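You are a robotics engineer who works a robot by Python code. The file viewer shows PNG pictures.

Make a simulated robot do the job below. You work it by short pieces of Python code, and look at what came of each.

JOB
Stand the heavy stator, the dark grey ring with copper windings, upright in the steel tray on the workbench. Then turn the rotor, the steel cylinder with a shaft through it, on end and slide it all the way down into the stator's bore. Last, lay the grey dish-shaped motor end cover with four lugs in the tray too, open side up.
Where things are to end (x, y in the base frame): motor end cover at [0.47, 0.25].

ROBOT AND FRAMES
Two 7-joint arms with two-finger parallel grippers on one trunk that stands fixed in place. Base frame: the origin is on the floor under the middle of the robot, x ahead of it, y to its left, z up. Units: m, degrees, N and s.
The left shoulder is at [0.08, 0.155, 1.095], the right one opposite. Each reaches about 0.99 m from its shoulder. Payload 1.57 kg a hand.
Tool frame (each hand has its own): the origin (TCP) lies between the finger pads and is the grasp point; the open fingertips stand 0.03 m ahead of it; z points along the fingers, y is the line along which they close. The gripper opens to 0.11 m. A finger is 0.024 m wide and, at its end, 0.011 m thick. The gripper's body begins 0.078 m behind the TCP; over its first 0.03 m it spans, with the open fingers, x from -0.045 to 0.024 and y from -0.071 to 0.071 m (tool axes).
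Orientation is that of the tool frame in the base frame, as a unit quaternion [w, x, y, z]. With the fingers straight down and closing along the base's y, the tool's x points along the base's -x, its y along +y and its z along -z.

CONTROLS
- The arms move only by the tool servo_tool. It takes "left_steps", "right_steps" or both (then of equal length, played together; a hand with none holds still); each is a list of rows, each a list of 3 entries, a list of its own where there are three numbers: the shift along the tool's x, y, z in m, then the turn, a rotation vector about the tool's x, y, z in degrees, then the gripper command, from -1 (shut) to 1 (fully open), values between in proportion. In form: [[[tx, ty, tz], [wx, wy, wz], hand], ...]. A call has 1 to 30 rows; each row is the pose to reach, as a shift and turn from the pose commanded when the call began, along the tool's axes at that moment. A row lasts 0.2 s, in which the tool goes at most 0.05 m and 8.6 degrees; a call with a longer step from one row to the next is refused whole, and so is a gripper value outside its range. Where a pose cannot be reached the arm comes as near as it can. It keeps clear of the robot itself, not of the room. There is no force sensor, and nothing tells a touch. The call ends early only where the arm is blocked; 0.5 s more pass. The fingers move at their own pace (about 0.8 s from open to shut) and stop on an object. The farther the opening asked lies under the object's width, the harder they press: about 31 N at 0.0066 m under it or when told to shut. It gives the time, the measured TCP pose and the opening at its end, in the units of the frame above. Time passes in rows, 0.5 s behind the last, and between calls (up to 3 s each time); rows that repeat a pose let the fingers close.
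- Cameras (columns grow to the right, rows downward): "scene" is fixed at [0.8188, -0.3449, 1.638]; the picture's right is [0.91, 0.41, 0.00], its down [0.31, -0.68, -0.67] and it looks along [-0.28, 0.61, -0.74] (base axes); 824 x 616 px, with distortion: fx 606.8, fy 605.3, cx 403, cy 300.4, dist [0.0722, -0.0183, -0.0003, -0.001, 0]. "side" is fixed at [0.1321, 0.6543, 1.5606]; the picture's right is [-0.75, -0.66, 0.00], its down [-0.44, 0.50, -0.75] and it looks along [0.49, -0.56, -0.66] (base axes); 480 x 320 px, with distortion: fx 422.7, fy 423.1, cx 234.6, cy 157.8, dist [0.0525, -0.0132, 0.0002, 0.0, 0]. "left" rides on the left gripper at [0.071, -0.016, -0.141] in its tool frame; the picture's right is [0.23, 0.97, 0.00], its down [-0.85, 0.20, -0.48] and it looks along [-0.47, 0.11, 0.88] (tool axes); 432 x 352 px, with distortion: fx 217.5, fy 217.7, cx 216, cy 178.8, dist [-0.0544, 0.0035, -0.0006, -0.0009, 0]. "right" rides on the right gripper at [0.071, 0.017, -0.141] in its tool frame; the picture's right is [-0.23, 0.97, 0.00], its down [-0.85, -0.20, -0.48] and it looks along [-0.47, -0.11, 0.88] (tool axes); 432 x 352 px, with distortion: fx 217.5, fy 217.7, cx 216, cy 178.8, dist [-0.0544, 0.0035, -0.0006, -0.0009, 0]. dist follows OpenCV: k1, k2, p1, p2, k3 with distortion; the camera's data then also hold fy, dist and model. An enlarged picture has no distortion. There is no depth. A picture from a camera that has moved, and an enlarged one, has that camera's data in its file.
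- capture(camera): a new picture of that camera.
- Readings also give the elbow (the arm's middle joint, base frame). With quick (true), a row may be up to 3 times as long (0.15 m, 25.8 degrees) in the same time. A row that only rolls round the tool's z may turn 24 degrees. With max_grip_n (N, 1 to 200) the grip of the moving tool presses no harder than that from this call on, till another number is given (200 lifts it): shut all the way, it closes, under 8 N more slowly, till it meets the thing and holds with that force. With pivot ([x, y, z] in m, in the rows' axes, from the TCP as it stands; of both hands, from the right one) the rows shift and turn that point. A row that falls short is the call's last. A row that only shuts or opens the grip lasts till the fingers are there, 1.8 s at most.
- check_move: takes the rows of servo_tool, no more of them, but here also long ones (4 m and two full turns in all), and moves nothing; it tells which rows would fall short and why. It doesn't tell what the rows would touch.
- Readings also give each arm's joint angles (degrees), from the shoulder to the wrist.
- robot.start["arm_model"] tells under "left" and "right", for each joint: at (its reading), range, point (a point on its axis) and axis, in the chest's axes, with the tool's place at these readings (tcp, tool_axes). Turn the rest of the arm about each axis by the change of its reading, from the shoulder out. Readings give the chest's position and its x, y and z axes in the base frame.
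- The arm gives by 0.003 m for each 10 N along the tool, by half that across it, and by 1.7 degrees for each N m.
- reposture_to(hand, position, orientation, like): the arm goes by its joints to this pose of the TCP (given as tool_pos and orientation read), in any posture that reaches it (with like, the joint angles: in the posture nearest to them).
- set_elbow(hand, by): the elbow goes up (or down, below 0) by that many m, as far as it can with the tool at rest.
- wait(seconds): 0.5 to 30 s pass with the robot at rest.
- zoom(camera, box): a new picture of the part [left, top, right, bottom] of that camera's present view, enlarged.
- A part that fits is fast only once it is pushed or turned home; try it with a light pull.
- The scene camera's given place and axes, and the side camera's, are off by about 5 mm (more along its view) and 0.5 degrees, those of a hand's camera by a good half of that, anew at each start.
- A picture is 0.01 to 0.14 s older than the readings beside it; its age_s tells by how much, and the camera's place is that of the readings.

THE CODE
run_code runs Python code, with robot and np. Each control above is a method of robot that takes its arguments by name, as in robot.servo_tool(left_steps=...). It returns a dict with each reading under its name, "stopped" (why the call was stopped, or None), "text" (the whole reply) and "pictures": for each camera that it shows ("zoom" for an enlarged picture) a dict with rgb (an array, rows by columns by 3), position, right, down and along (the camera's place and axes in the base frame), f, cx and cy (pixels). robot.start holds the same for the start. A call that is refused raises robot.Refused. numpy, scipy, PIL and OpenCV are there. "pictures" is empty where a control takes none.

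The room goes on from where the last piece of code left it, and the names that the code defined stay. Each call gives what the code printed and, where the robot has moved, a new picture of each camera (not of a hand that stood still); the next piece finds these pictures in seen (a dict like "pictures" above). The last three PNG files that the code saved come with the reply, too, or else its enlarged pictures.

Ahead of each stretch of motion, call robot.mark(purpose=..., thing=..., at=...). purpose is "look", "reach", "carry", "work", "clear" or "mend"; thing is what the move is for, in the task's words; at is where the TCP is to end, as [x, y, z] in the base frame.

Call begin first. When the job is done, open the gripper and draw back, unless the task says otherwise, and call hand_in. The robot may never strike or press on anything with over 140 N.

Request:
begin()

```text
The code runs in /workdir/runs/start0.
time: 0.0
left_tool_pos: [0.5358, 0.4066, 1.163]
left_orientation: [-0.001, 0.0, 1.0, 0.0]
left_opening: 0.1099
left_joint angles: [20.8, 15.7, -3.6, 83.5, -7.5, 77.0, -22.8]
left_elbow: [0.2117, 0.2676, 1.4503]
right_tool_pos: [0.5072, -0.0734, 1.1903]
right_orientation: [-0.001, 0.0, 1.0, 0.001]
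right_opening: 0.1101
right_joint angles: [-17.5, 9.0, 0.0, 97.1, -9.0, 76.8, 19.8]
right_elbow: [0.1745, -0.1856, 1.4741]
chest position: [0.0825, 0.0005, 1.0945]
chest axes: [[1.0, 0.0, -0.0028], [0.0, 1.0, -0.0007], [0.0028, 0.0007, 1.0]]
at 0 s; pictures: scene, right, left, side
```

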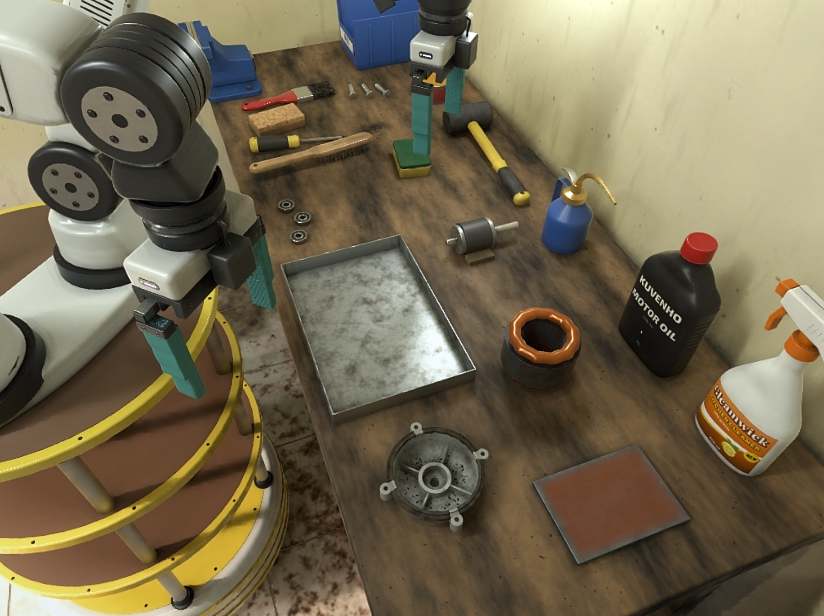

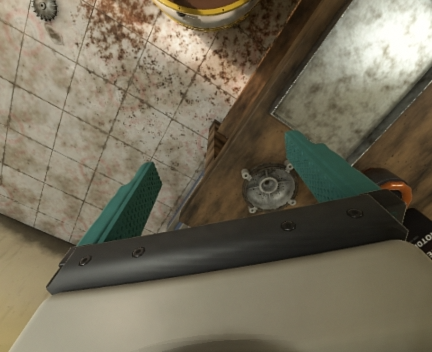

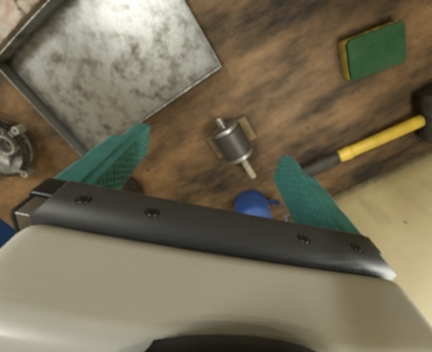

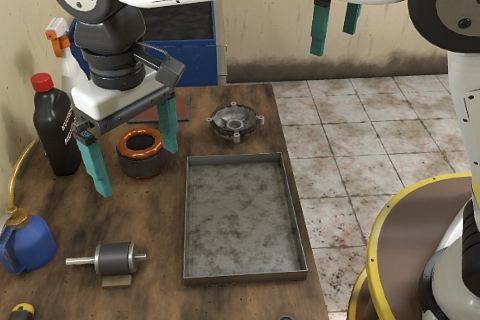

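```python
import numpy as np, cv2
from PIL import Image
print(robot.start.keys())
print(robot.start['arm_model'])
for k,v in robot.start['pictures'].items():
    print(k,{a:b for a,b in v.items() if a!='rgb'})
def sv(name,rgb): Image.fromarray(np.asarray(rgb).astype(np.uint8)).save(name)
Z={}
for n,box in [('sta',[480,290,600,400]),('rot',[430,195,540,285]),('cov',[370,410,500,540])]:
    r=robot.zoom(camera='scene',box=box)
    Z[n]=r['pictures']['zoom']
    print({a:b for a,b in Z[n].items() if a!='rgb'}, Z[n]['rgb'].shape)
    sv(n+'.png',Z[n]['rgb'])
```

```text
dict_keys(['stopped', 'text', 'time', 'left_tool_pos', 'left_orientation', 'left_opening', 'left_joint angles', 'left_elbow', 'right_tool_pos', 'right_orientation', 'right_opening', 'right_joint angles', 'right_elbow', 'chest position', 'chest axes', 'pictures', 'arm_model'])
{'left': {'at': [20.83, 15.73, -3.55, 83.54, -7.54, 76.98, -22.77], 'range': [[-129.0, 129.0], [-84.0, 118.0], [-147.0, 147.0], [2.0, 147.0], [-164.0, 164.0], [-115.0, 115.0], [-172.0, 172.0]], 'point': [[-0.0027, 0.1305, -0.1477], [-0.0031, 0.1543, 0.0004], [0.0264, 0.1835, 0.1105], [0.129, 0.2651, 0.3548], [0.235, 0.315, 0.3675], [0.4477, 0.4042, 0.3153], [0.448, 0.4043, 0.2453]], 'axis': [[-0.0028, 0.1587, 0.9873], [-0.3552, 0.9228, -0.1493], [-0.2508, -0.2479, -0.9357], [-0.4103, 0.9028, -0.1292], [-0.8994, -0.3772, 0.2208], [-0.387, 0.9221, -0.0012], [-0.0047, -0.0007, 1.0]], 'slides': [False, False, False, False, False, False, False], 'tcp': [0.4488, 0.4044, 0.0723], 'tool_axes': [[-1.0, 0.0, -0.0047], [0.0, 1.0, 0.0007], [0.0047, 0.0007, -1.0]]}, 'right': {'at': [-17.45, 8.98, 0.03, 97.05, -9.02, 76.8, 19.75], 'range': [[-129.0, 129.0], [-84.0, 118.0], [-147.0, 147.0], [2.0, 147.0], [-164.0, 164.0], [-115.0, 115.0], [-172.0, 172.0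]], 'point': [[-0.0027, -0.1317, -0.1478], [-0.0031, -0.1557, 0.0002], [0.0141, -0.1689, 0.1159], [0.0905, -0.1873, 0.3817], [0.2027, -0.1534, 0.3939], [0.4196, -0.0756, 0.341], [0.42, -0.0755, 0.271]], 'axis': [[0.0028, 0.16, -0.9871], [-0.3003, 0.9417, 0.1517], [0.1461, -0.1118, 0.9829], [-0.3008, 0.9415, 0.1518], [0.9173, 0.3292, -0.2239], [-0.338, 0.9411, -0.001], [0.0047, 0.0006, -1.0]], 'slides': [False, False, False, False, False, False, False], 'tcp': [0.4208, -0.0754, 0.098], 'tool_axes': [[-1.0, 0.0, -0.0047], [0.0, 1.0, 0.0006], [0.0047, 0.0006, -1.0]]}}
scene {'position': array([ 0.8188, -0.3449,  1.638 ]), 'right': array([0.9111, 0.4122, 0.    ]), 'down': array([ 0.3065, -0.6776, -0.6685]), 'along': array([-0.2755,  0.6091, -0.7437]), 'f': 606.8, 'cx': 403.0, 'cy': 300.4, 'fy': 605.3, 'dist': array([ 0.0722, -0.0183, -0.0003, -0.001 ,  0.    ]), 'model': 'radial', 'age_s': 0.045}
right {'position': array([ 0.4363, -0.057 ,  1.331 ]), 'right': array([ 2.287e-01,  9.736e-01, -1.000e-04]), 'down': array([ 0.8552, -0.2008,  0.4779]), 'along': array([ 0.4652, -0.1093, -0.8785]), 'f': 217.5, 'cx': 216.0, 'cy': 178.8, 'fy': 217.7, 'dist': array([-0.0544,  0.0035, -0.0006, -0.0009,  0.    ]), 'model': 'radial', 'age_s': 0.016}
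left {'position': array([0.4638, 0.3908, 1.3035]), 'right': array([-0.227 ,  0.9739, -0.0019]), 'down': array([0.8545, 0.2001, 0.4794]), 'along': array([ 0.4673,  0.1072, -0.8776]), 'f': 217.5, 'cx': 216.0, 'cy': 178.8, 'fy': 217.7, 'dist': array([-0.0544,  0.0035, -0.0006, -0.0009,  0.    ]), 'model': 'radial', 'age_s': 0.017}
side {'position': array([0.1321, 0.6543, 1.5606]), 'right': array([-0.7513, -0.6599,  0.    ]), 'down': array([-0.437 ,  0.4975, -0.7493]), 'along': array([ 0.4945, -0.563 , -0.6622]), 'f': 422.7, 'cx': 234.6, 'cy': 157.8, 'fy': 423.1, 'dist': array([ 0.0525, -0.0132,  0.0002,  0.    ,  0.    ]), 'model': 'radial', 'age_s': 0.045}
{'position': array([ 0.8188, -0.3449,  1.638 ]), 'right': array([0.9111, 0.4122, 0.    ]), 'down': array([ 0.3065, -0.6776, -0.6685]), 'along': array([-0.2755,  0.6091, -0.7437]), 'f': 3381.3, 'cx': -347.7, 'cy': 58.1, 'age_s': 0.045} (613, 824, 3)
{'position': array([ 0.8188, -0.3449,  1.638 ]), 'right': array([0.9111, 0.4122, 0.    ]), 'down': array([ 0.3065, -0.6776, -0.6685]), 'along': array([-0.2755,  0.6091, -0.7437]), 'f': 4135.4, 'cx': -145.4, 'cy': 718.2, 'age_s': 0.045} (613, 824, 3)
{'position': array([ 0.8188, -0.3449,  1.638 ]), 'right': array([0.9111, 0.4122, 0.    ]), 'down': array([ 0.3065, -0.6776, -0.6685]), 'along': array([-0.2755,  0.6091, -0.7437]), 'f': 2901.6, 'cx': 259.4, 'cy': -523.6, 'age_s': 0.045} (613, 824, 3)
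at 0 s; pictures: sta.png, rot.png, cov.png
```

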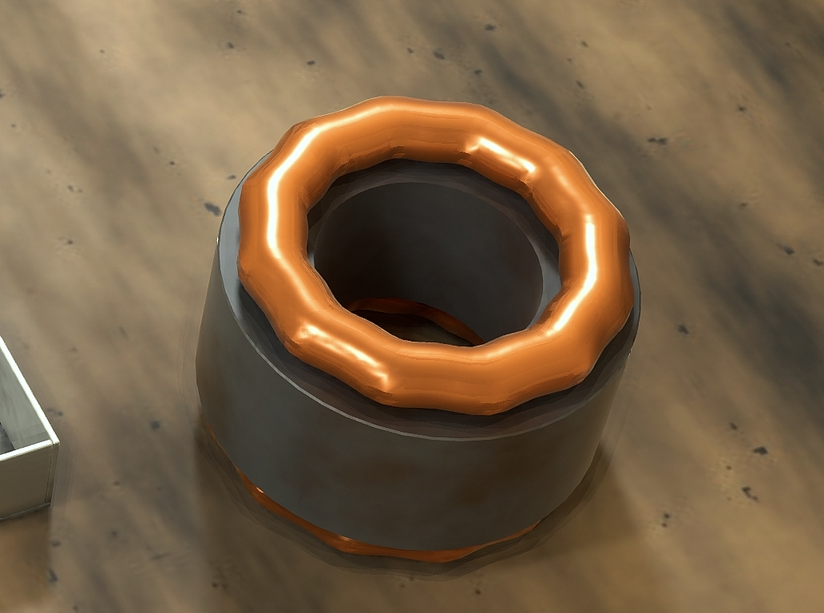

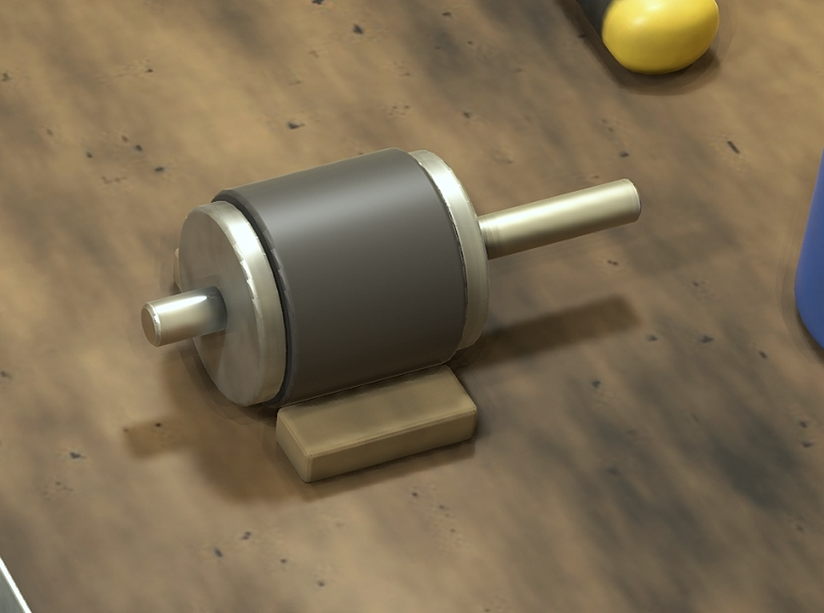

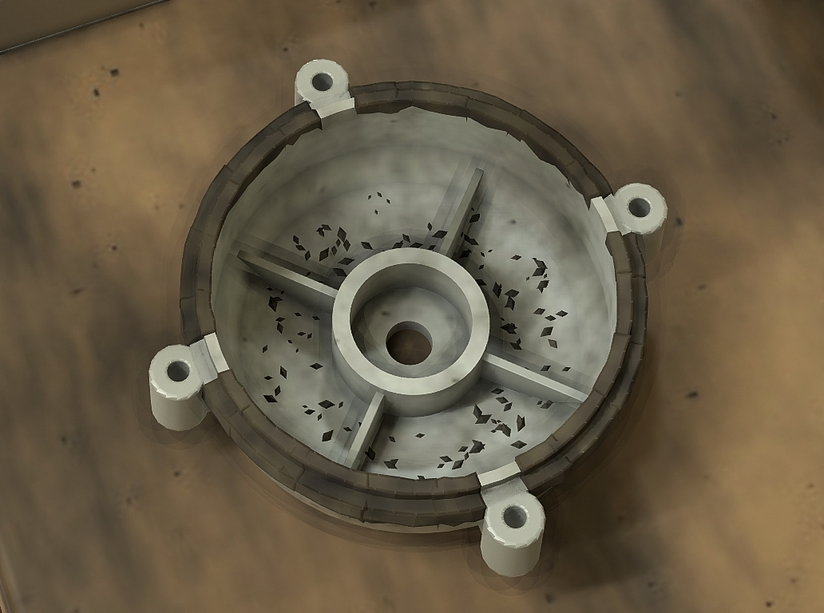

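```python
for n,box in [('sta2',[105,115,180,190]),('rot2',[55,225,155,300]),('cov2',[195,90,275,155])]:
    r=robot.zoom(camera='side',box=box)
    Z[n]=r['pictures']['zoom']
    print({a:b for a,b in Z[n].items() if a!='rgb'}, Z[n]['rgb'].shape)
    sv(n+'.png',Z[n]['rgb'])
```

```text
{'position': array([0.1321, 0.6543, 1.5606]), 'right': array([-0.7513, -0.6599,  0.    ]), 'down': array([-0.437 ,  0.4975, -0.7493]), 'along': array([ 0.4945, -0.563 , -0.6622]), 'f': 1807.2, 'cx': 632.2, 'cy': 182.5, 'age_s': 0.045} (320, 480, 3)
{'position': array([0.1321, 0.6543, 1.5606]), 'right': array([-0.7513, -0.6599,  0.    ]), 'down': array([-0.437 ,  0.4975, -0.7493]), 'along': array([ 0.4945, -0.563 , -0.6622]), 'f': 1815.0, 'cx': 791.1, 'cy': -285.4, 'age_s': 0.045} (320, 480, 3)
{'position': array([0.1321, 0.6543, 1.5606]), 'right': array([-0.7513, -0.6599,  0.    ]), 'down': array([-0.437 ,  0.4975, -0.7493]), 'along': array([ 0.4945, -0.563 , -0.6622]), 'f': 2087.0, 'cx': 237.9, 'cy': 333.9, 'age_s': 0.045} (320, 480, 3)
at 0 s; pictures: sta2.png, rot2.png, cov2.png
```

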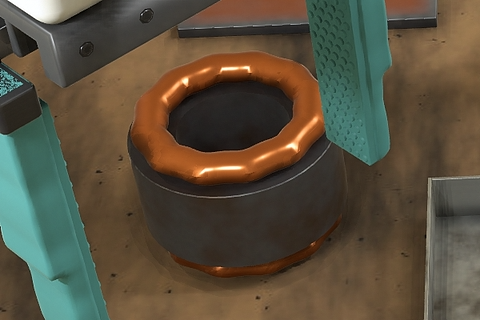

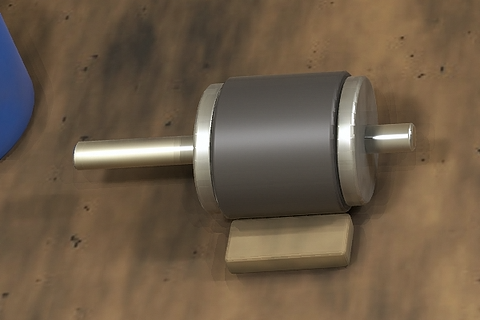

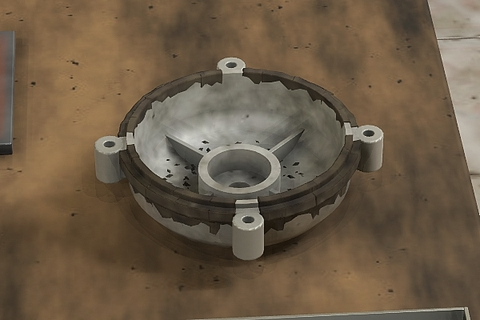

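```python
for n,c,box in [('tray','scene',[265,220,495,430]),('tray2','side',[165,140,325,295]),('rot3','left',[185,100,285,195])]:
    r=robot.zoom(camera=c,box=box)
    Z[n]=r['pictures']['zoom']
    print({a:b for a,b in Z[n].items() if a!='rgb'}, Z[n]['rgb'].shape)
    sv(n+'.png',Z[n]['rgb'])
```

```text
{'position': array([ 0.8188, -0.3449,  1.638 ]), 'right': array([0.9111, 0.4122, 0.    ]), 'down': array([ 0.3065, -0.6776, -0.6685]), 'along': array([-0.2755,  0.6091, -0.7437]), 'f': 1771.4, 'cx': 478.3, 'cy': 235.0, 'age_s': 0.045} (613, 824, 3)
{'position': array([0.1321, 0.6543, 1.5606]), 'right': array([-0.7513, -0.6599,  0.    ]), 'down': array([-0.437 ,  0.4975, -0.7493]), 'along': array([ 0.4945, -0.563 , -0.6622]), 'f': 877.5, 'cx': 218.4, 'cy': 36.9, 'age_s': 0.045} (320, 480, 3)
{'position': array([0.4638, 0.3908, 1.3035]), 'right': array([-0.227 ,  0.9739, -0.0019]), 'down': array([0.8545, 0.2001, 0.4794]), 'along': array([ 0.4673,  0.1072, -0.8776]), 'f': 791.4, 'cx': 145.5, 'cy': 290.1, 'age_s': 0.017} (349, 432, 3)
at 0 s; pictures: tray.png, tray2.png, rot3.png
```

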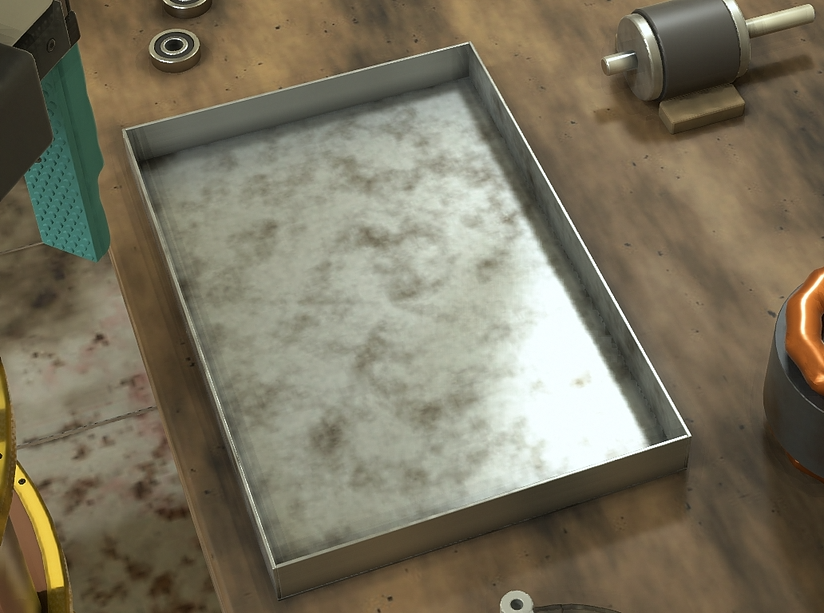

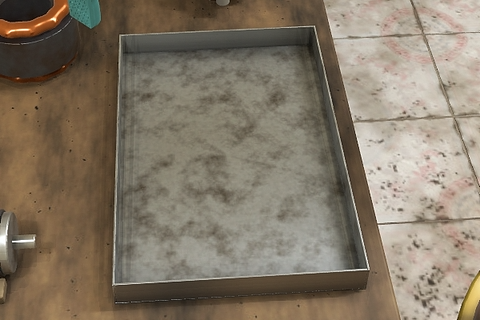

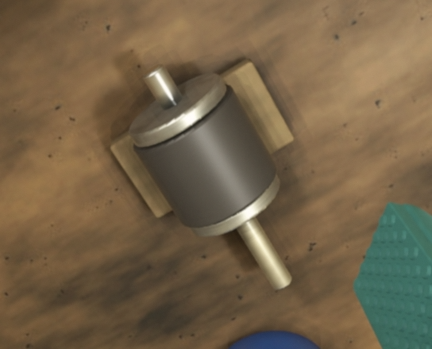

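```python
def ray(p,u,v):
    fy=p.get('fy',p['f'])
    x=(u-p['cx'])/p['f']; y=(v-p['cy'])/fy
    if 'dist' in p:
        K=np.array([[p['f'],0,p['cx']],[0,fy,p['cy']],[0,0,1.]])
        x,y=cv2.undistortPoints(np.array([[[u,v]]],float),K,np.array(p['dist'],float))[0,0]
    d=x*np.array(p['right'])+y*np.array(p['down'])+np.array(p['along'])
    return np.array(p['position'],float),d/np.linalg.norm(d)
def proj(p,X):
    X=np.atleast_2d(X)-p['position']
    z=X@p['along']; x=X@p['right']/z; y=X@p['down']/z
    if 'dist' in p:
        k1,k2,p1,p2,k3=p['dist']; r2=x*x+y*y; s=1+k1*r2+k2*r2**2+k3*r2**3
        x,y=x*s+2*p1*x*y+p2*(r2+2*x*x), y*s+p1*(r2+2*y*y)+2*p2*x*y
    return np.c_[x*p['f']+p['cx'], y*p.get('fy',p['f'])+p['cy']]
def tri(*obs):
    A=np.zeros((3,3)); b=np.zeros(3); R=[]
    for p,u,v in obs:
        o,d=ray(p,u,v); M=np.eye(3)-np.outer(d,d); A+=M; b+=M@o; R.append((o,M))
    X=np.linalg.solve(A,b)
    return X,[round(float(np.linalg.norm(M@(X-o))),4) for o,M in R]
def onz(p,u,v,z):
    o,d=ray(p,u,v); return o+d*(z-o[2])/d[2]
np.set_printoptions(precision=4,suppress=True)
T,T2=Z['tray'],Z['tray2']
print('tray')
for a,b in [((123,130),(368,270)),((470,43),(113,285)),((690,436),(119.5,35)),((275,567),(314,26.5))]:
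    print(tri((T,*a),(T2,*b)))
print('tray bottom', tri((T,280,598),(T2,312,47)))
print('lugs')
for a,b in [((321,81),(248,219)),((639,207),(109,143)),((515,516),(232,64)),((177,370),(368,133))]:
    print(tri((Z['cov'],*a),(Z['cov2'],*b)))
print('hub', tri((Z['cov'],410,319),(Z['cov2'],239,168)))
print('shaft short',tri((Z['rot'],151,325),(Z['rot2'],413,136),(Z['rot3'],155,72)))
print('shaft long',tri((Z['rot'],633,200),(Z['rot2'],76,155),(Z['rot3'],283,284)))
print('shaft short',tri((Z['rot'],151,325),(Z['rot2'],413,136)))
print('shaft long',tri((Z['rot'],633,200),(Z['rot2'],76,155)))
print('stator',tri((Z['sta'],433,250),(Z['sta2'],231,113)))
```

```text
tray
(array([0.3231, 0.2428, 0.907 ]), [0.0013, 0.0013])
(array([0.4775, 0.3973, 0.906 ]), [0.0, 0.0])
(array([0.7023, 0.172 , 0.9104]), [0.0008, 0.0008])
(array([0.5482, 0.0181, 0.9113]), [0.001, 0.001])
tray bottom (array([0.5475, 0.0191, 0.8811]), [0.001, 0.001])
lugs
(array([0.6627, 0.0425, 0.9206]), [0.0001, 0.0001])
(array([0.7571, 0.0426, 0.9212]), [0.0006, 0.0006])
(array([ 0.7566, -0.0519,  0.9224]), [0.0, 0.0])
(array([ 0.6625, -0.0517,  0.9216]), [0.0001, 0.0001])
hub (array([ 0.7097, -0.0045,  0.9022]), [0.0002, 0.0002])
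shaft short (array([0.5587, 0.4139, 0.9058]), [0.0025, 0.0036, 0.005])
shaft long (array([0.6591, 0.5141, 0.9048]), [0.0017, 0.0038, 0.0046])
shaft short (array([0.5616, 0.4116, 0.9065]), [0.0004, 0.0004])
shaft long (array([0.6616, 0.5124, 0.906 ]), [0.0013, 0.0013])
stator (array([0.7782, 0.2378, 0.9555]), [0.0015, 0.0015])
at 0 s; pictures: none, as the robot has not moved
```

```python
for n,c,box in [('fl','scene',[385,60,495,170]),('fr','scene',[140,230,300,410]),('fl2','side',[70,90,200,205])]:
    r=robot.zoom(camera=c,box=box)
    Z[n]=r['pictures']['zoom']
    sv(n+'.png',Z[n]['rgb'])
from scipy.spatial.transform import Rotation as Rot
def q2R(q): return Rot.from_quat([q[1],q[2],q[3],q[0]]).as_matrix()
def pose(r,h): return np.array(r[h+'_tool_pos'],float), q2R(r[h+'_orientation'])
for n,h in [('fl','left'),('fr','right'),('fl2','left')]:
    p,R=pose(robot.start,h)
    pts=[p+R@np.array([x,y,0.03]) for y in(-0.055,0.055) for x in (-0.012,0.012)]
    print(n,proj(Z[n],pts))
```

```text
fl [[361.052  495.6136]
 [274.5685 473.1695]
 [515.3633 284.3083]
 [433.9213 264.9161]]
fr [[361.7195 533.5543]
 [290.791  503.6643]
 [579.2697 259.8398]
 [513.4871 235.8539]]
fl2 [[314.6516 167.3781]
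 [343.7946 186.0277]
 [150.4871 273.218 ]
 [179.3761 295.9928]]
at 0 s; pictures: fl.png, fr.png, fl2.png
```

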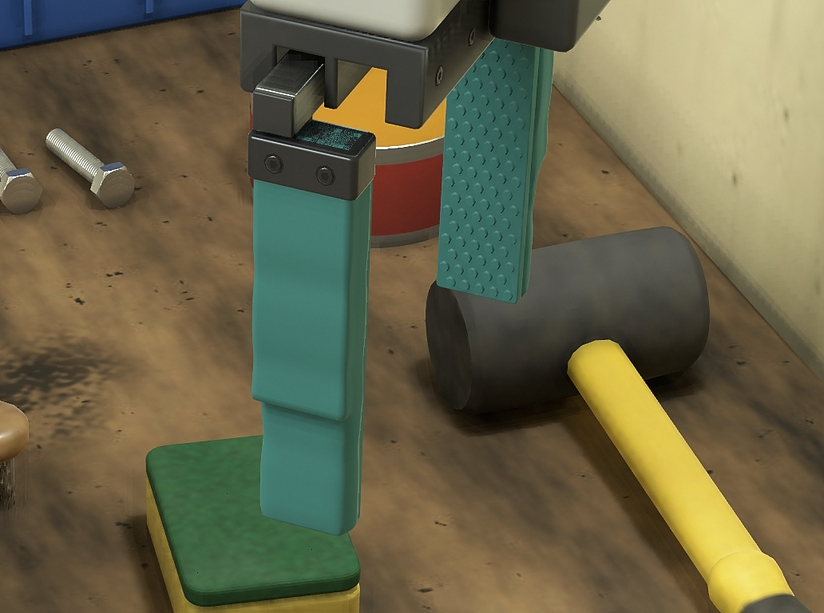

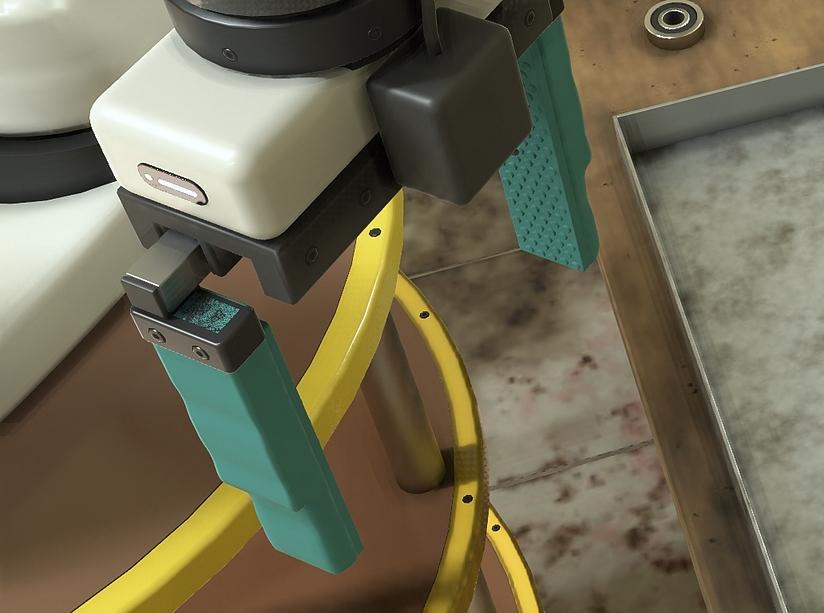

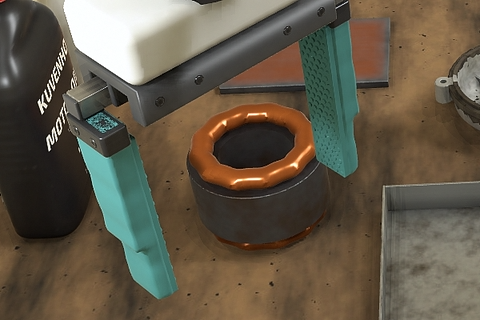

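```python
for n,c,box in [('fr2','side',[295,0,385,62]),('cov3','right',[230,150,310,225]),('L0','left',[100,40,330,200])]:
    r=robot.zoom(camera=c,box=box)
    Z[n]=r['pictures']['zoom']
    sv(n+'.png',cv2.resize(Z[n]['rgb'],None,fx=2,fy=2,interpolation=cv2.INTER_CUBIC))
for n,h in [('fr2','right'),('L0','left')]:
    p,R=pose(robot.start,h)
    pts=[p+R@np.array([x,y,0.03]) for y in(-0.055,0.055) for x in (-0.012,0.012)]
    print(n,2*proj(Z[n],pts)+0.5)
```

```text
fr2 [[498.8398 360.8672]
 [603.311  395.7696]
 [198.7233 554.0696]
 [306.734  594.3967]]
L0 [[192.9719 495.2196]
 [201.946  397.3873]
 [636.3232 587.8897]
 [671.6735 501.9189]]
at 0 s; pictures: fr2.png, cov3.png, L0.png
```

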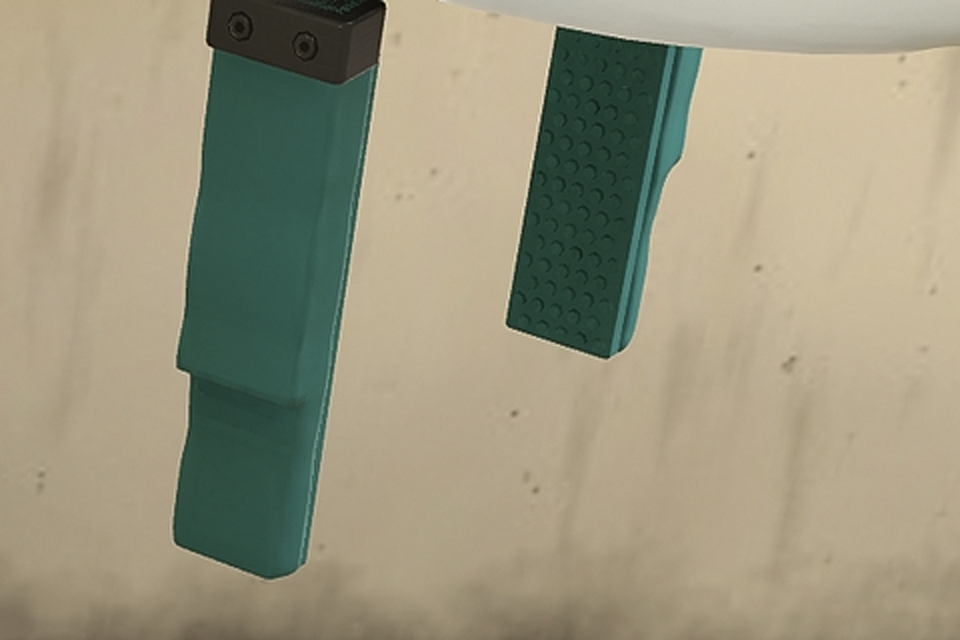

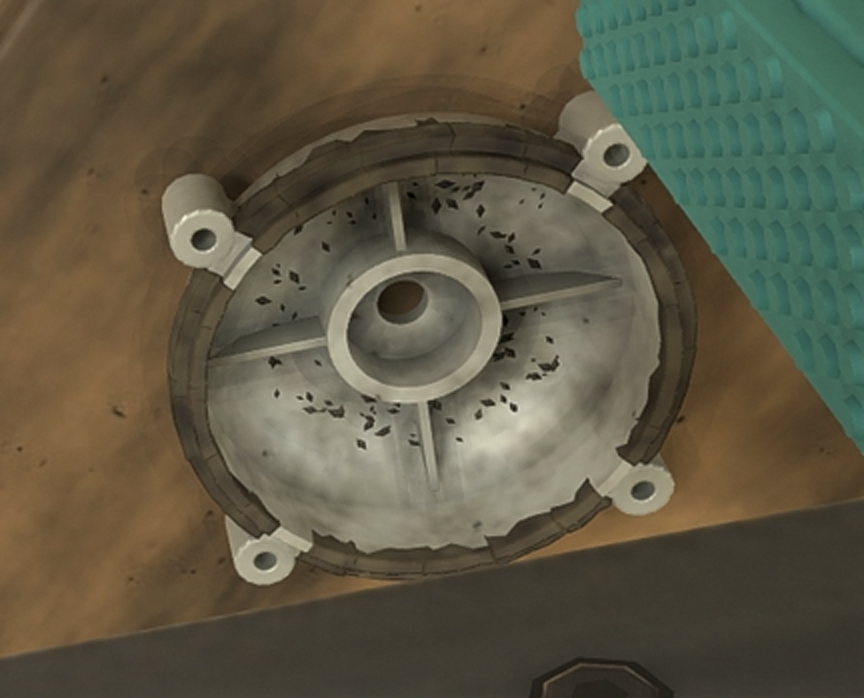

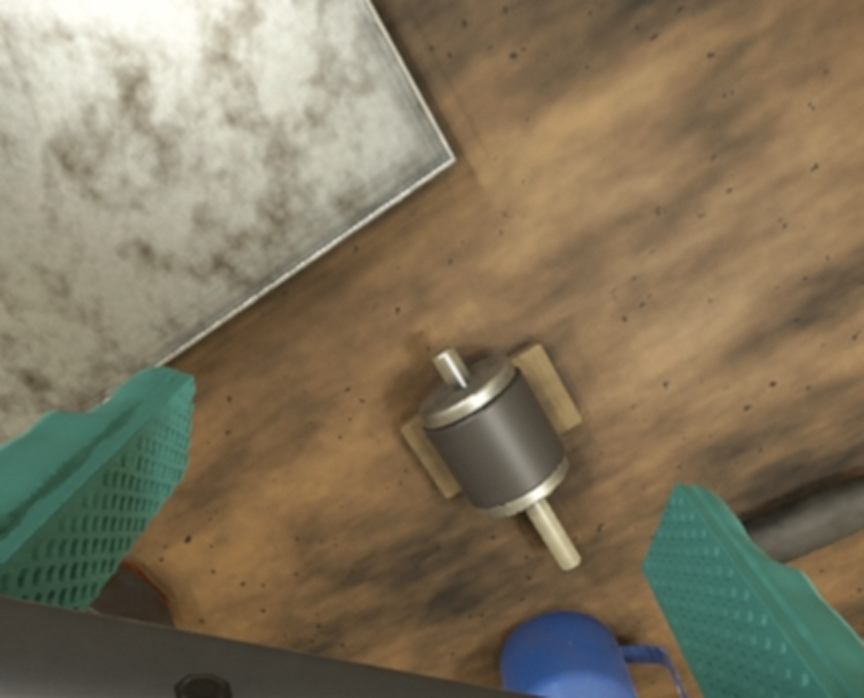

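```python
for n,c,box in [('R0','right',[135,90,315,215]),('L1','left',[0,30,110,120])]:
    r=robot.zoom(camera=c,box=box)
    Z[n]=r['pictures']['zoom']
    sv(n+'.png',cv2.resize(Z[n]['rgb'],None,fx=2,fy=2,interpolation=cv2.INTER_CUBIC))
for n,h in [('R0','right')]:
    p,R=pose(robot.start,h)
    pts=[p+R@np.array([x,y,0.03]) for y in(-0.055,0.055) for x in (-0.012,0.012)]
    print(n,2*proj(Z[n],pts)+0.5)
```

```text
R0 [[124.0428 495.1087]
 [ 77.7293 382.7795]
 [702.4125 374.0261]
 [690.2975 245.9202]]
at 0 s; pictures: R0.png, L1.png
```

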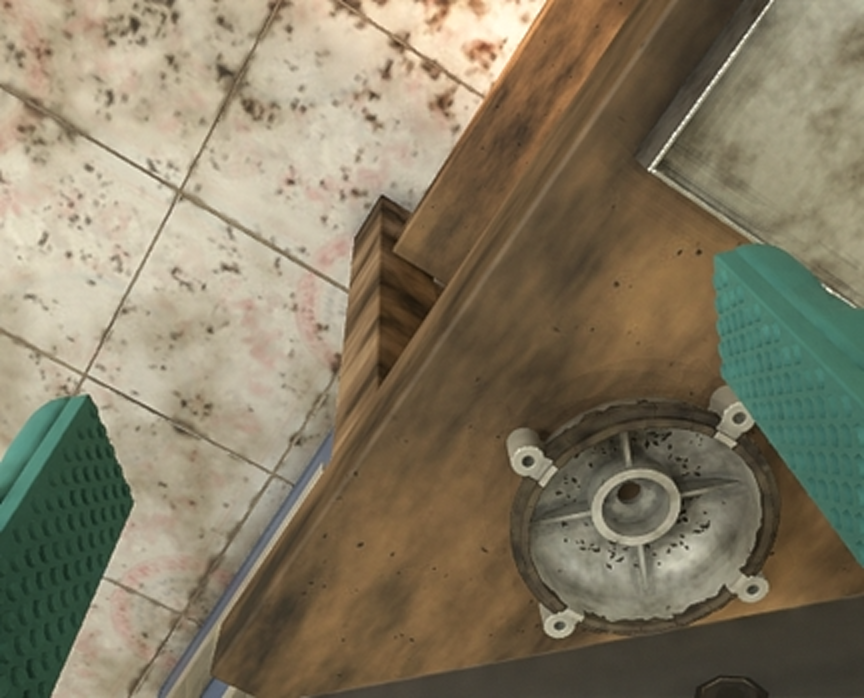

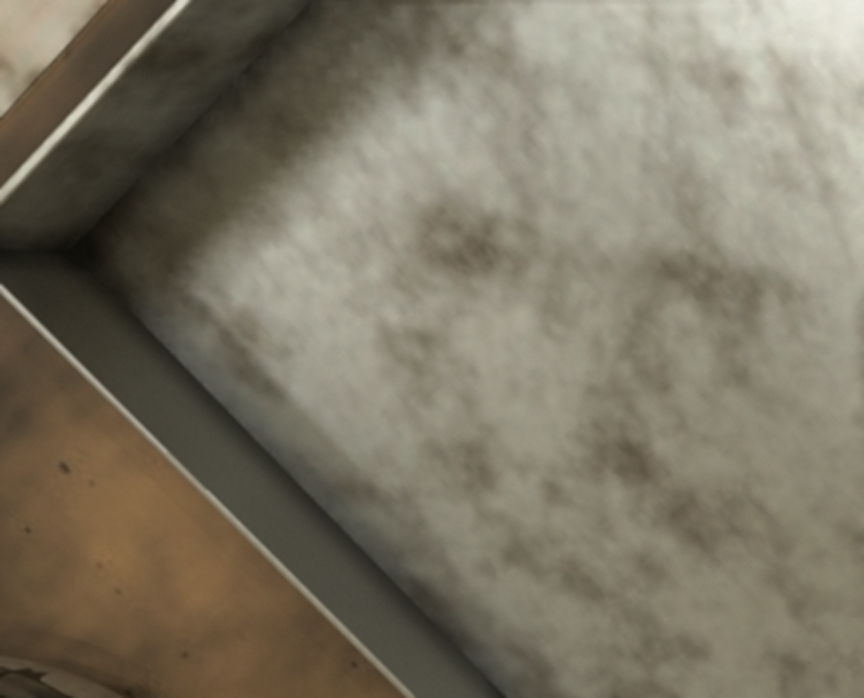

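```python
from scipy.optimize import least_squares
CAM={'sta':'scene','rot':'scene','cov':'scene','tray':'scene','fl':'scene','fr':'scene',
     'sta2':'side','rot2':'side','cov2':'side','tray2':'side','fl2':'side','fr2':'side',
     'rot3':'left','L0':'left','L1':'left','cov3':'right','R0':'right'}
h2=lambda u,v:((u-0.5)/2,(v-0.5)/2)
OBS={ 't0':[('tray',123,130),('tray2',368,270)],
 't1':[('tray',470,43),('tray2',113,285),('L0',*h2(454,159))],
 't2':[('tray',690,436),('tray2',119.5,35)],
 't3':[('tray',275,567),('tray2',314,26.5),('R0',*h2(650,170)),('L1',*h2(-42,243))],
 'l0':[('cov',321,81),('cov2',248,219),('cov3',*h2(616,154))],
 'l1':[('cov',639,207),('cov2',109,143),('cov3',*h2(643,490))],
 'l2':[('cov',515,516),('cov2',232,64),('cov3',*h2(265,560))],
 'l3':[('cov',177,370),('cov2',368,133),('cov3',*h2(203,238))],
 'hub':[('cov',410,319),('cov2',239,168),('cov3',*h2(414,328))],
 'ss':[('rot',151,325),('rot2',413,136),('rot3',155,73)],
 'sl':[('rot',633,200),('rot2',76,155),('rot3',282,282)]}
pl,Rl=pose(robot.start,'left'); pr,Rr=pose(robot.start,'right')
# known: (pic, hand pose, sx, sy, u, v)
KN=[('fl',(pl,Rl),1,1,437,286),('fl',(pl,Rl),-1,1,516,303),
    ('fr',(pr,Rr),1,1,521,250),('fr',(pr,Rr),-1,1,582,271),
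    ('fl2',(pl,Rl),-1,-1,317,160),('fl2',(pl,Rl),1,-1,345,178),
    ('fr2',(pr,Rr),-1,-1,*h2(506,325)),('fr2',(pr,Rr),1,-1,*h2(608,358)),
    ('L0',(pl,Rl),-1,-1,*h2(187,470)),('L0',(pl,Rl),1,-1,*h2(194,376)),('L0',(pl,Rl),-1,1,*h2(643,566)),('L0',(pl,Rl),1,1,*h2(676,486)),
    ('R0',(pr,Rr),-1,-1,*h2(133,502)),('R0',(pr,Rr),1,-1,*h2(88,394)),('R0',(pr,Rr),-1,1,*h2(723,378)),('R0',(pr,Rr),1,1,*h2(714,254))]
cams=['scene','side','left','right']
def corr(p,c):
    # c: 6-vector in the camera's own axes (shift, rotvec)
    B=np.c_[p['right'],p['down'],p['along']]
    B2=B@Rot.from_rotvec(c[3:]).as_matrix()
    q=dict(p); q['position']=p['position']+B@c[:3]; q['right'],q['down'],q['along']=B2.T
    return q
def BA(verbose=True):
    names=list(OBS)
    X0=np.array([tri(*[(Z[n],u,v) for n,u,v in OBS[k]])[0] for k in names])
    def res(x,show=False):
        C={c:x[6*i:6*i+6] for i,c in enumerate(cams)}
        fg=x[24:27]; X=x[27:].reshape(-1,3); r=[]
        for c in cams:
            s=1 if c in('scene','side') else 0.6
            r+=list(C[c][:3]/(np.array([.004,.004,.007])*s))+list(C[c][3:]/(np.radians(.4)*s))
        r+=list(fg/0.0007)
        def e(n,P,u,v,sig,lab):
            p=corr(Z[n],C[CAM[n]]); d=(proj(p,P)[0]-[u,v])*np.linalg.norm(P-p['position'])/p['f']
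            if show: print(lab,n,np.round(d*1000,2))
            return list(d/sig)
        for k,P in zip(names,X):
            for n,u,v in OBS[k]: r+=e(n,P,u,v,0.0005,k)
        for n,(p,R),sx,sy,u,v in KN:
            P=p+R@np.array([sx*(0.0115+fg[0]),sy*(0.055+fg[1]),0.03+fg[2]])
            r+=e(n,P,u,v,0.0007,'kn')
        ix={k:i for i,k in enumerate(names)}
        for grp in (['t0','t1','t2','t3'],['l0','l1','l2','l3'],['ss','sl']):
            zz=np.array([X[ix[k],2] for k in grp]); r+=list((zz-zz.mean())/0.0003)
        return np.array(r)
    s=least_squares(res,np.r_[np.zeros(27),X0.ravel()],x_scale=0.001,loss='soft_l1')
    if verbose: res(s.x,True)
    C={c:s.x[6*i:6*i+6] for i,c in enumerate(cams)}
    for c in cams: print(c,C[c][:3]*1000,np.degrees(C[c][3:]))
    print('fg',s.x[24:27])
    PT=dict(zip(names,s.x[27:].reshape(-1,3)))
    for k in PT: print(k,PT[k])
    return C,PT
CC,PT=BA()
```

```text
t0 tray [ 0.16 -0.03]
t0 tray2 [ 0.16 -0.01]
t1 tray [-0.16 -0.17]
t1 tray2 [-0.   -0.25]
t1 L0 [0.1  0.05]
t2 tray [0.12 0.01]
t2 tray2 [0.11 0.09]
t3 tray [-0.19  0.55]
t3 tray2 [-0.22 -0.18]
t3 R0 [ 0.17 -0.18]
t3 L1 [ 0.09 -0.05]
l0 cov [ 0.13 -0.  ]
l0 cov2 [ 0.05 -0.02]
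l0 cov3 [-0.03 -0.09]
l1 cov [-0.   -0.08]
l1 cov2 [-0.02  0.09]
l1 cov3 [-0.1   0.07]
l2 cov [-0.31  0.02]
l2 cov2 [-0.4   0.06]
l2 cov3 [-0.1   0.07]
l3 cov [ 0.12 -0.01]
l3 cov2 [ 0.23 -0.08]
l3 cov3 [0.11 0.01]
hub cov [ 0.05 -0.01]
hub cov2 [0.06 0.01]
hub cov3 [0.01 0.  ]
ss rot [ 0.23 -0.04]
ss rot2 [-0.8  0.2]
ss rot3 [-1.13 -1.27]
sl rot [-0.18  0.03]
sl rot2 [ 0.24 -0.04]
sl rot3 [0.26 0.63]
kn fl [ 0.22 -0.15]
kn fl [-0.3   0.21]
kn fr [-0.16 -0.47]
kn fr [0.26 0.06]
kn fl2 [0.   0.12]
kn fl2 [-0.07 -0.07]
kn fr2 [0.44 0.1 ]
kn fr2 [-0.03  0.09]
kn L0 [-0.09  0.54]
kn L0 [0.17 0.13]
kn L0 [-0.24  0.3 ]
kn L0 [ 0.06 -0.6 ]
kn R0 [-0.09 -0.1 ]
kn R0 [0.14 0.13]
kn R0 [-0.02 -0.12]
kn R0 [-0.31  0.22]
scene [ 0.0839 -1.9263 -2.3768] [ 0.1858 -0.0626  0.0972]
side [-0.3258  0.7907  2.0225] [-0.2955 -0.0353  0.1767]
left [-0.8141  4.0975  2.071 ] [-0.1592  0.2346  0.1993]
right [-2.5922 -0.9193  0.7792] [ 0.1662 -0.0421  0.0802]
fg [-0.0001  0.0008  0.    ]
t0 [0.3195 0.2486 0.9086]
t1 [0.4739 0.4023 0.9086]
t2 [0.699  0.1773 0.9087]
t3 [0.5445 0.0233 0.9087]
l0 [0.6592 0.0478 0.9178]
l1 [0.754  0.0477 0.9178]
l2 [ 0.7536 -0.047   0.9178]
l3 [ 0.659  -0.0468  0.9177]
hub [0.7064 0.0006 0.8985]
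ss [0.5584 0.417  0.9081]
sl [0.6582 0.5163 0.908 ]
at 0 s; pictures: none, as the robot has not moved
```

```python
def cz(n): return corr(Z[n],CC[CAM[n]])
def zoom(n,c,box):
    r=robot.zoom(camera=c,box=[int(round(b)) for b in box]); Z[n]=r['pictures']['zoom']; CAM[n]=c; return cz(n)
def circ(c,r,ax=(0,0,1),n=360):
    ax=np.array(ax,float); ax/=np.linalg.norm(ax)
    a=np.cross(ax,[0,0,1.]) if abs(ax[2])<0.9 else np.cross(ax,[0,1.,0]); a/=np.linalg.norm(a); b=np.cross(ax,a)
    t=np.linspace(0,2*np.pi,n); return np.array(c)+r*(np.outer(np.cos(t),a)+np.outer(np.sin(t),b))
def dcurve(uv,pts):
    out=[]
    for q in pts:
        a=uv[:-1]; d=uv[1:]-a; t=np.clip(((q-a)*d).sum(1)/((d*d).sum(1)+1e-12),0,1)
        v=q-(a+t[:,None]*d); i=np.argmin((v*v).sum(1))
        out.append((d[i,0]*v[i,1]-d[i,1]*v[i,0])/np.linalg.norm(d[i]))
    return np.array(out)
def over(n,curves,name,s=1,dots=True,gam=1.0):
    p=cz(n); im=cv2.resize(np.ascontiguousarray(p['rgb']),None,fx=s,fy=s,interpolation=cv2.INTER_CUBIC)
    im=(255*(im/255.)**gam).astype(np.uint8)
    cols=[(0,255,0),(255,0,0),(0,255,255),(255,255,0),(255,0,255),(80,140,255)]
    for i,c in enumerate(curves):
        uv=(proj(p,c)+0.5)*s-0.5
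        for u,v in uv[::(5 if len(uv)>100 else 1)]:
            cv2.circle(im,(int(round(u*16)),int(round(v*16))),14,cols[i%6],-1,cv2.LINE_AA,4)
    sv(name,im)
top1=np.array([(219,240),(223,280),(252,340),(302,388),(362,422),(440,438),(500,437),(560,421),(610,388),(636,340),(640,290),(245,175)],float)
top2=np.array([(129,150),(145,175),(180,192),(230,197),(280,186),(315,165)],float)
bore=np.array([(314,255),(330,215),(370,188),(420,182),(470,193),(510,217),(537,255),(543,290)],float)
boreb=np.array([(358,302),(390,298),(440,310),(478,338)],float)
bot=np.array([(200,400),(242,472),(300,520),(360,543),(440,550),(520,532)],float)
bot2=np.array([(175,257),(230,267),(280,260),(320,240)],float)
def res(x):
    cx,cy,zt,R,zb,rb,zbt,zbb=x
    return np.r_[dcurve(proj(cz('sta'),circ([cx,cy,zt],R)),top1),2*dcurve(proj(cz('sta2'),circ([cx,cy,zt],R)),top2),
      dcurve(proj(cz('sta'),circ([cx,cy,zbt],rb)),bore),dcurve(proj(cz('sta'),circ([cx,cy,zb],rb)),boreb)*.3,
      dcurve(proj(cz('sta'),circ([cx,cy,zb],R)),bot)*.5,dcurve(proj(cz('sta2'),circ([cx,cy,zb],R)),bot2),zbb]
s=least_squares(res,[0.775,0.243,0.945,0.05,0.895,0.028,0.943,0],x_scale=0.001)
print(s.x,np.round(s.fun,1))
cx,cy,zt,R,zb,rb,zbt,_=s.x
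cv=[circ([cx,cy,zt],R),circ([cx,cy,zb],R),circ([cx,cy,zbt],rb),circ([cx,cy,zb],rb),circ([cx,cy,zt+0.008],0.04)]
over('sta',cv,'a.png',gam=0.7); over('sta2',cv,'b.png',2,gam=0.7)
print(tri((cz('tray'),280,598),(cz('tray2'),312,47)), onz(cz('tray'),280,598,0.878))
```

```text
[0.7751 0.2435 0.9448 0.0547 0.8947 0.0297 0.9457 0.    ] [-0.  -1.7 -2.5 -2.6 -0.5 -1.9 -0.7  1.5  4.1  1.8  0.2  1.2 -2.5 -2.6
 -2.4  0.9  3.8  4.6  0.4 -0.3  0.2 -0.2  0.2  0.5 -0.5 -0.2 -0.2  0.4
  0.4 -0.2  0.1 -0.8  0.3 -0.2 -1.1 -0.4  1.  -1.   0.5  1.7  0. ]
(array([0.5436, 0.0246, 0.8786]), [0.0001, 0.0001]) [0.5435 0.025  0.878 ]
at 0 s; pictures: a.png, b.png
```

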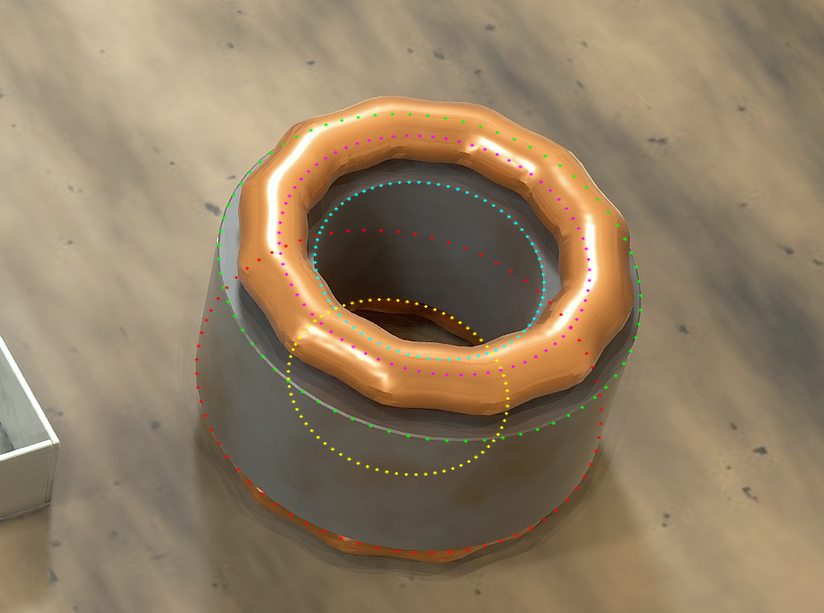

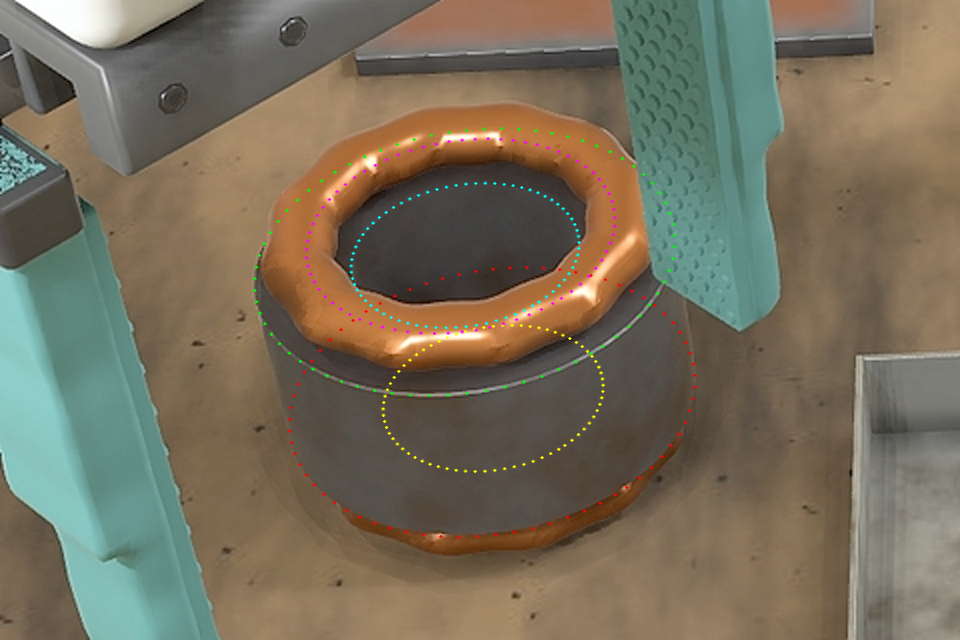

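```python
ss,sl=PT['ss'],PT['sl']; ax=(sl-ss)/np.linalg.norm(sl-ss); print(ax,np.linalg.norm(sl-ss))
def rotor_curves(s0,ax,prof): return [circ(s0+ax*t,r,ax) for t,r in prof]
prof=[(0,0.005),(0.019,0.0255),(0.026,0.0255),(0.029,0.0285),(0.080,0.0285),(0.088,0.0255),(0.1408,0.006)]
zoom('rotA','scene',[440,205,525,270]); zoom('rotB','side',[60,235,152,285])
over('rotA',rotor_curves(ss,ax,prof),'a.png',gam=0.8); over('rotB',rotor_curves(ss,ax,prof),'b.png',2,gam=0.8)
S=corr(robot.start['pictures']['scene'],CC['scene']); D=corr(robot.start['pictures']['side'],CC['side'])
print('oil cap',tri((S,699,243),(D,41,78)))
print('oil base',onz(S,622,332,0.878),onz(S,660,376,0.878),onz(S,685,368,0.878))
print('oil can top',tri((S,573,190),(D,17,214)), 'base',onz(S,563,252,0.878),onz(S,543,240,0.878), 'spout',tri((S,616,205),(D,38,138)))
print('mallet end',onz(S,521,198,0.89))
```

```text
[ 0.7088  0.7054 -0.0007] 0.14079325784337507
oil cap (array([0.9241, 0.3458, 1.1032]), [0.0008, 0.0008])
oil base [0.8823 0.3652 0.878 ] [0.9498 0.302  0.878 ] [0.9814 0.3327 0.878 ]
oil can top (array([0.7367, 0.536 , 0.9959]), [0.0002, 0.0002]) base [0.7497 0.5112 0.878 ] [0.7079 0.5281 0.878 ] spout (array([0.811 , 0.4335, 1.0626]), [0.0012, 0.0012])
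mallet end [0.6372 0.6157 0.89  ]
at 0 s; pictures: a.png, b.png
```

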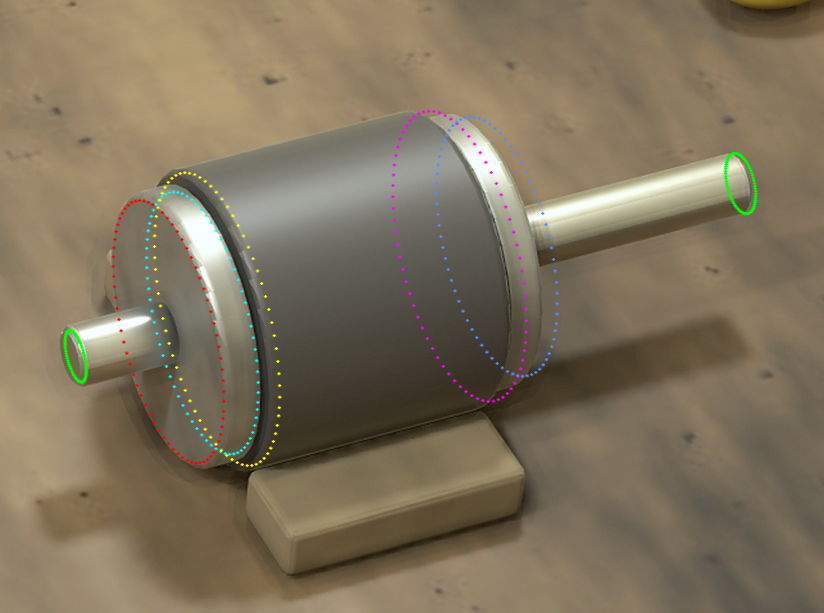

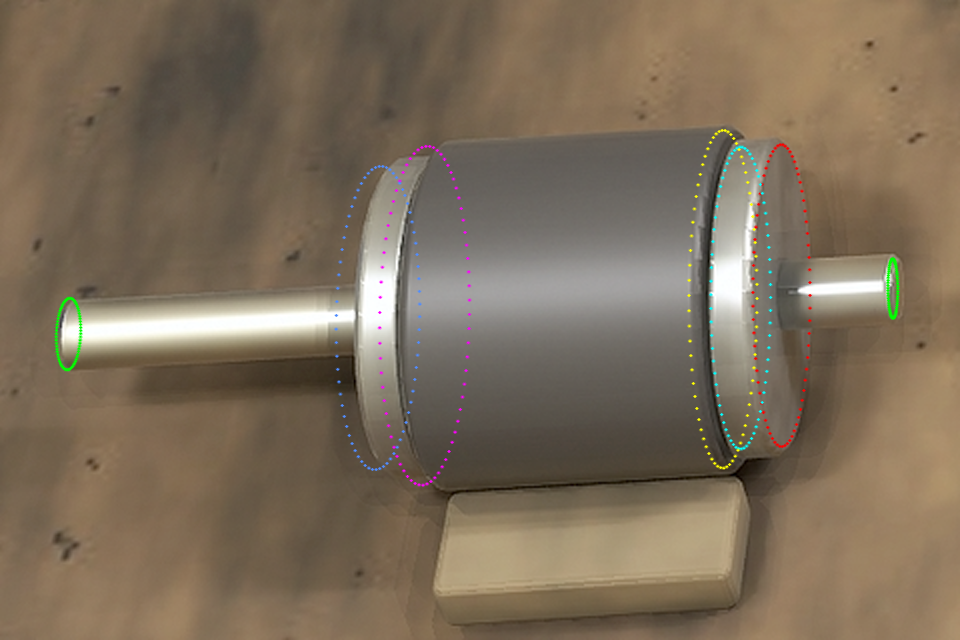

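```python
from scipy.interpolate import CubicSpline, PchipInterpolator
from scipy.spatial.transform import Slerp
CMD={h:pose(robot.start,h) for h in('left','right')}
GR={'left':0.11,'right':0.11}
LAST=robot.start
def Rdown(yaw):  # fingers down, tool x pointing at azimuth yaw
    c,s=np.cos(np.radians(yaw)),np.sin(np.radians(yaw)); x=np.array([c,s,0]); z=np.array([0,0,-1.]); return np.c_[x,np.cross(z,x),z]
def Rpitch(yaw,pit): # from Rdown, fingers raised by pit towards azimuth yaw
    return Rdown(yaw)@Rot.from_euler('y',pit,degrees=True).as_matrix()
def g(w): return float(np.clip(2*w/0.11-1,-1,1))
def rows(h,P):
    p0,R0=CMD[h]
    return [[[float(a) for a in R0.T@(np.array(p)-p0)],[float(a) for a in Rot.from_matrix(R0.T@R).as_rotvec(degrees=True)],g(w)] for p,R,w in P]
print(Rpitch(45,90))
STA=np.array([0.7751,0.2435]); TC=np.mean([PT[k] for k in('t0','t1','t2','t3')],0); print(TC)
uu=np.array([1,-1,0])/2**.5; vv=np.array([1,1,0])/2**.5
SP=TC+0.086*uu; print(SP)
Rs=Rdown(135); print(Rs)
gs=np.r_[STA,0.926]-0.0412*vv; ps=np.r_[SP[:2],0.928]-0.0412*vv
gr=ss+ax*0.098; gr[2]=0.9125
up=lambda d:np.array([0,0,d])
for yaw in (-20,-45,-70,-90):
    P=[(gs+up(.1),Rs,.05),(gs,Rs,.05),(gs+up(.06),Rs,0),(ps+up(.06),Rs,0),(ps,Rs,0),(ps+up(.1),Rs,.05),
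       (gr+up(.1),Rdown(45),.04),(gr,Rdown(45),.04),(gr+up(.1),Rdown(45),0),
       ([0.62,0.35,1.08],Rpitch((45+yaw)/2,45),0),(np.r_[SP[:2],1.09],Rpitch(yaw,90),0),(np.r_[SP[:2],0.979],Rpitch(yaw,90),0)]
    r=robot.check_move(left_steps=rows('left',P)); print(yaw,r['text'])
```

```text
[[ 0.      0.7071  0.7071]
 [ 0.     -0.7071  0.7071]
 [ 1.      0.     -0.    ]]
[0.5092 0.2129 0.9087]
[0.57   0.1521 0.9087]
[[-0.7071  0.7071  0.    ]
 [ 0.7071  0.7071  0.    ]
 [ 0.      0.     -1.    ]]
-20 left hand would fall short: row 11, 12 (row 11: joint 4 at its end (1 is at the shoulder); short by 0.005 m and 7.0 degrees; another posture of the arm reaches the last pose)
-45 every row is in reach
-70 every row is in reach
-90 every row is in reach
at 0 s; pictures: scene, side
```

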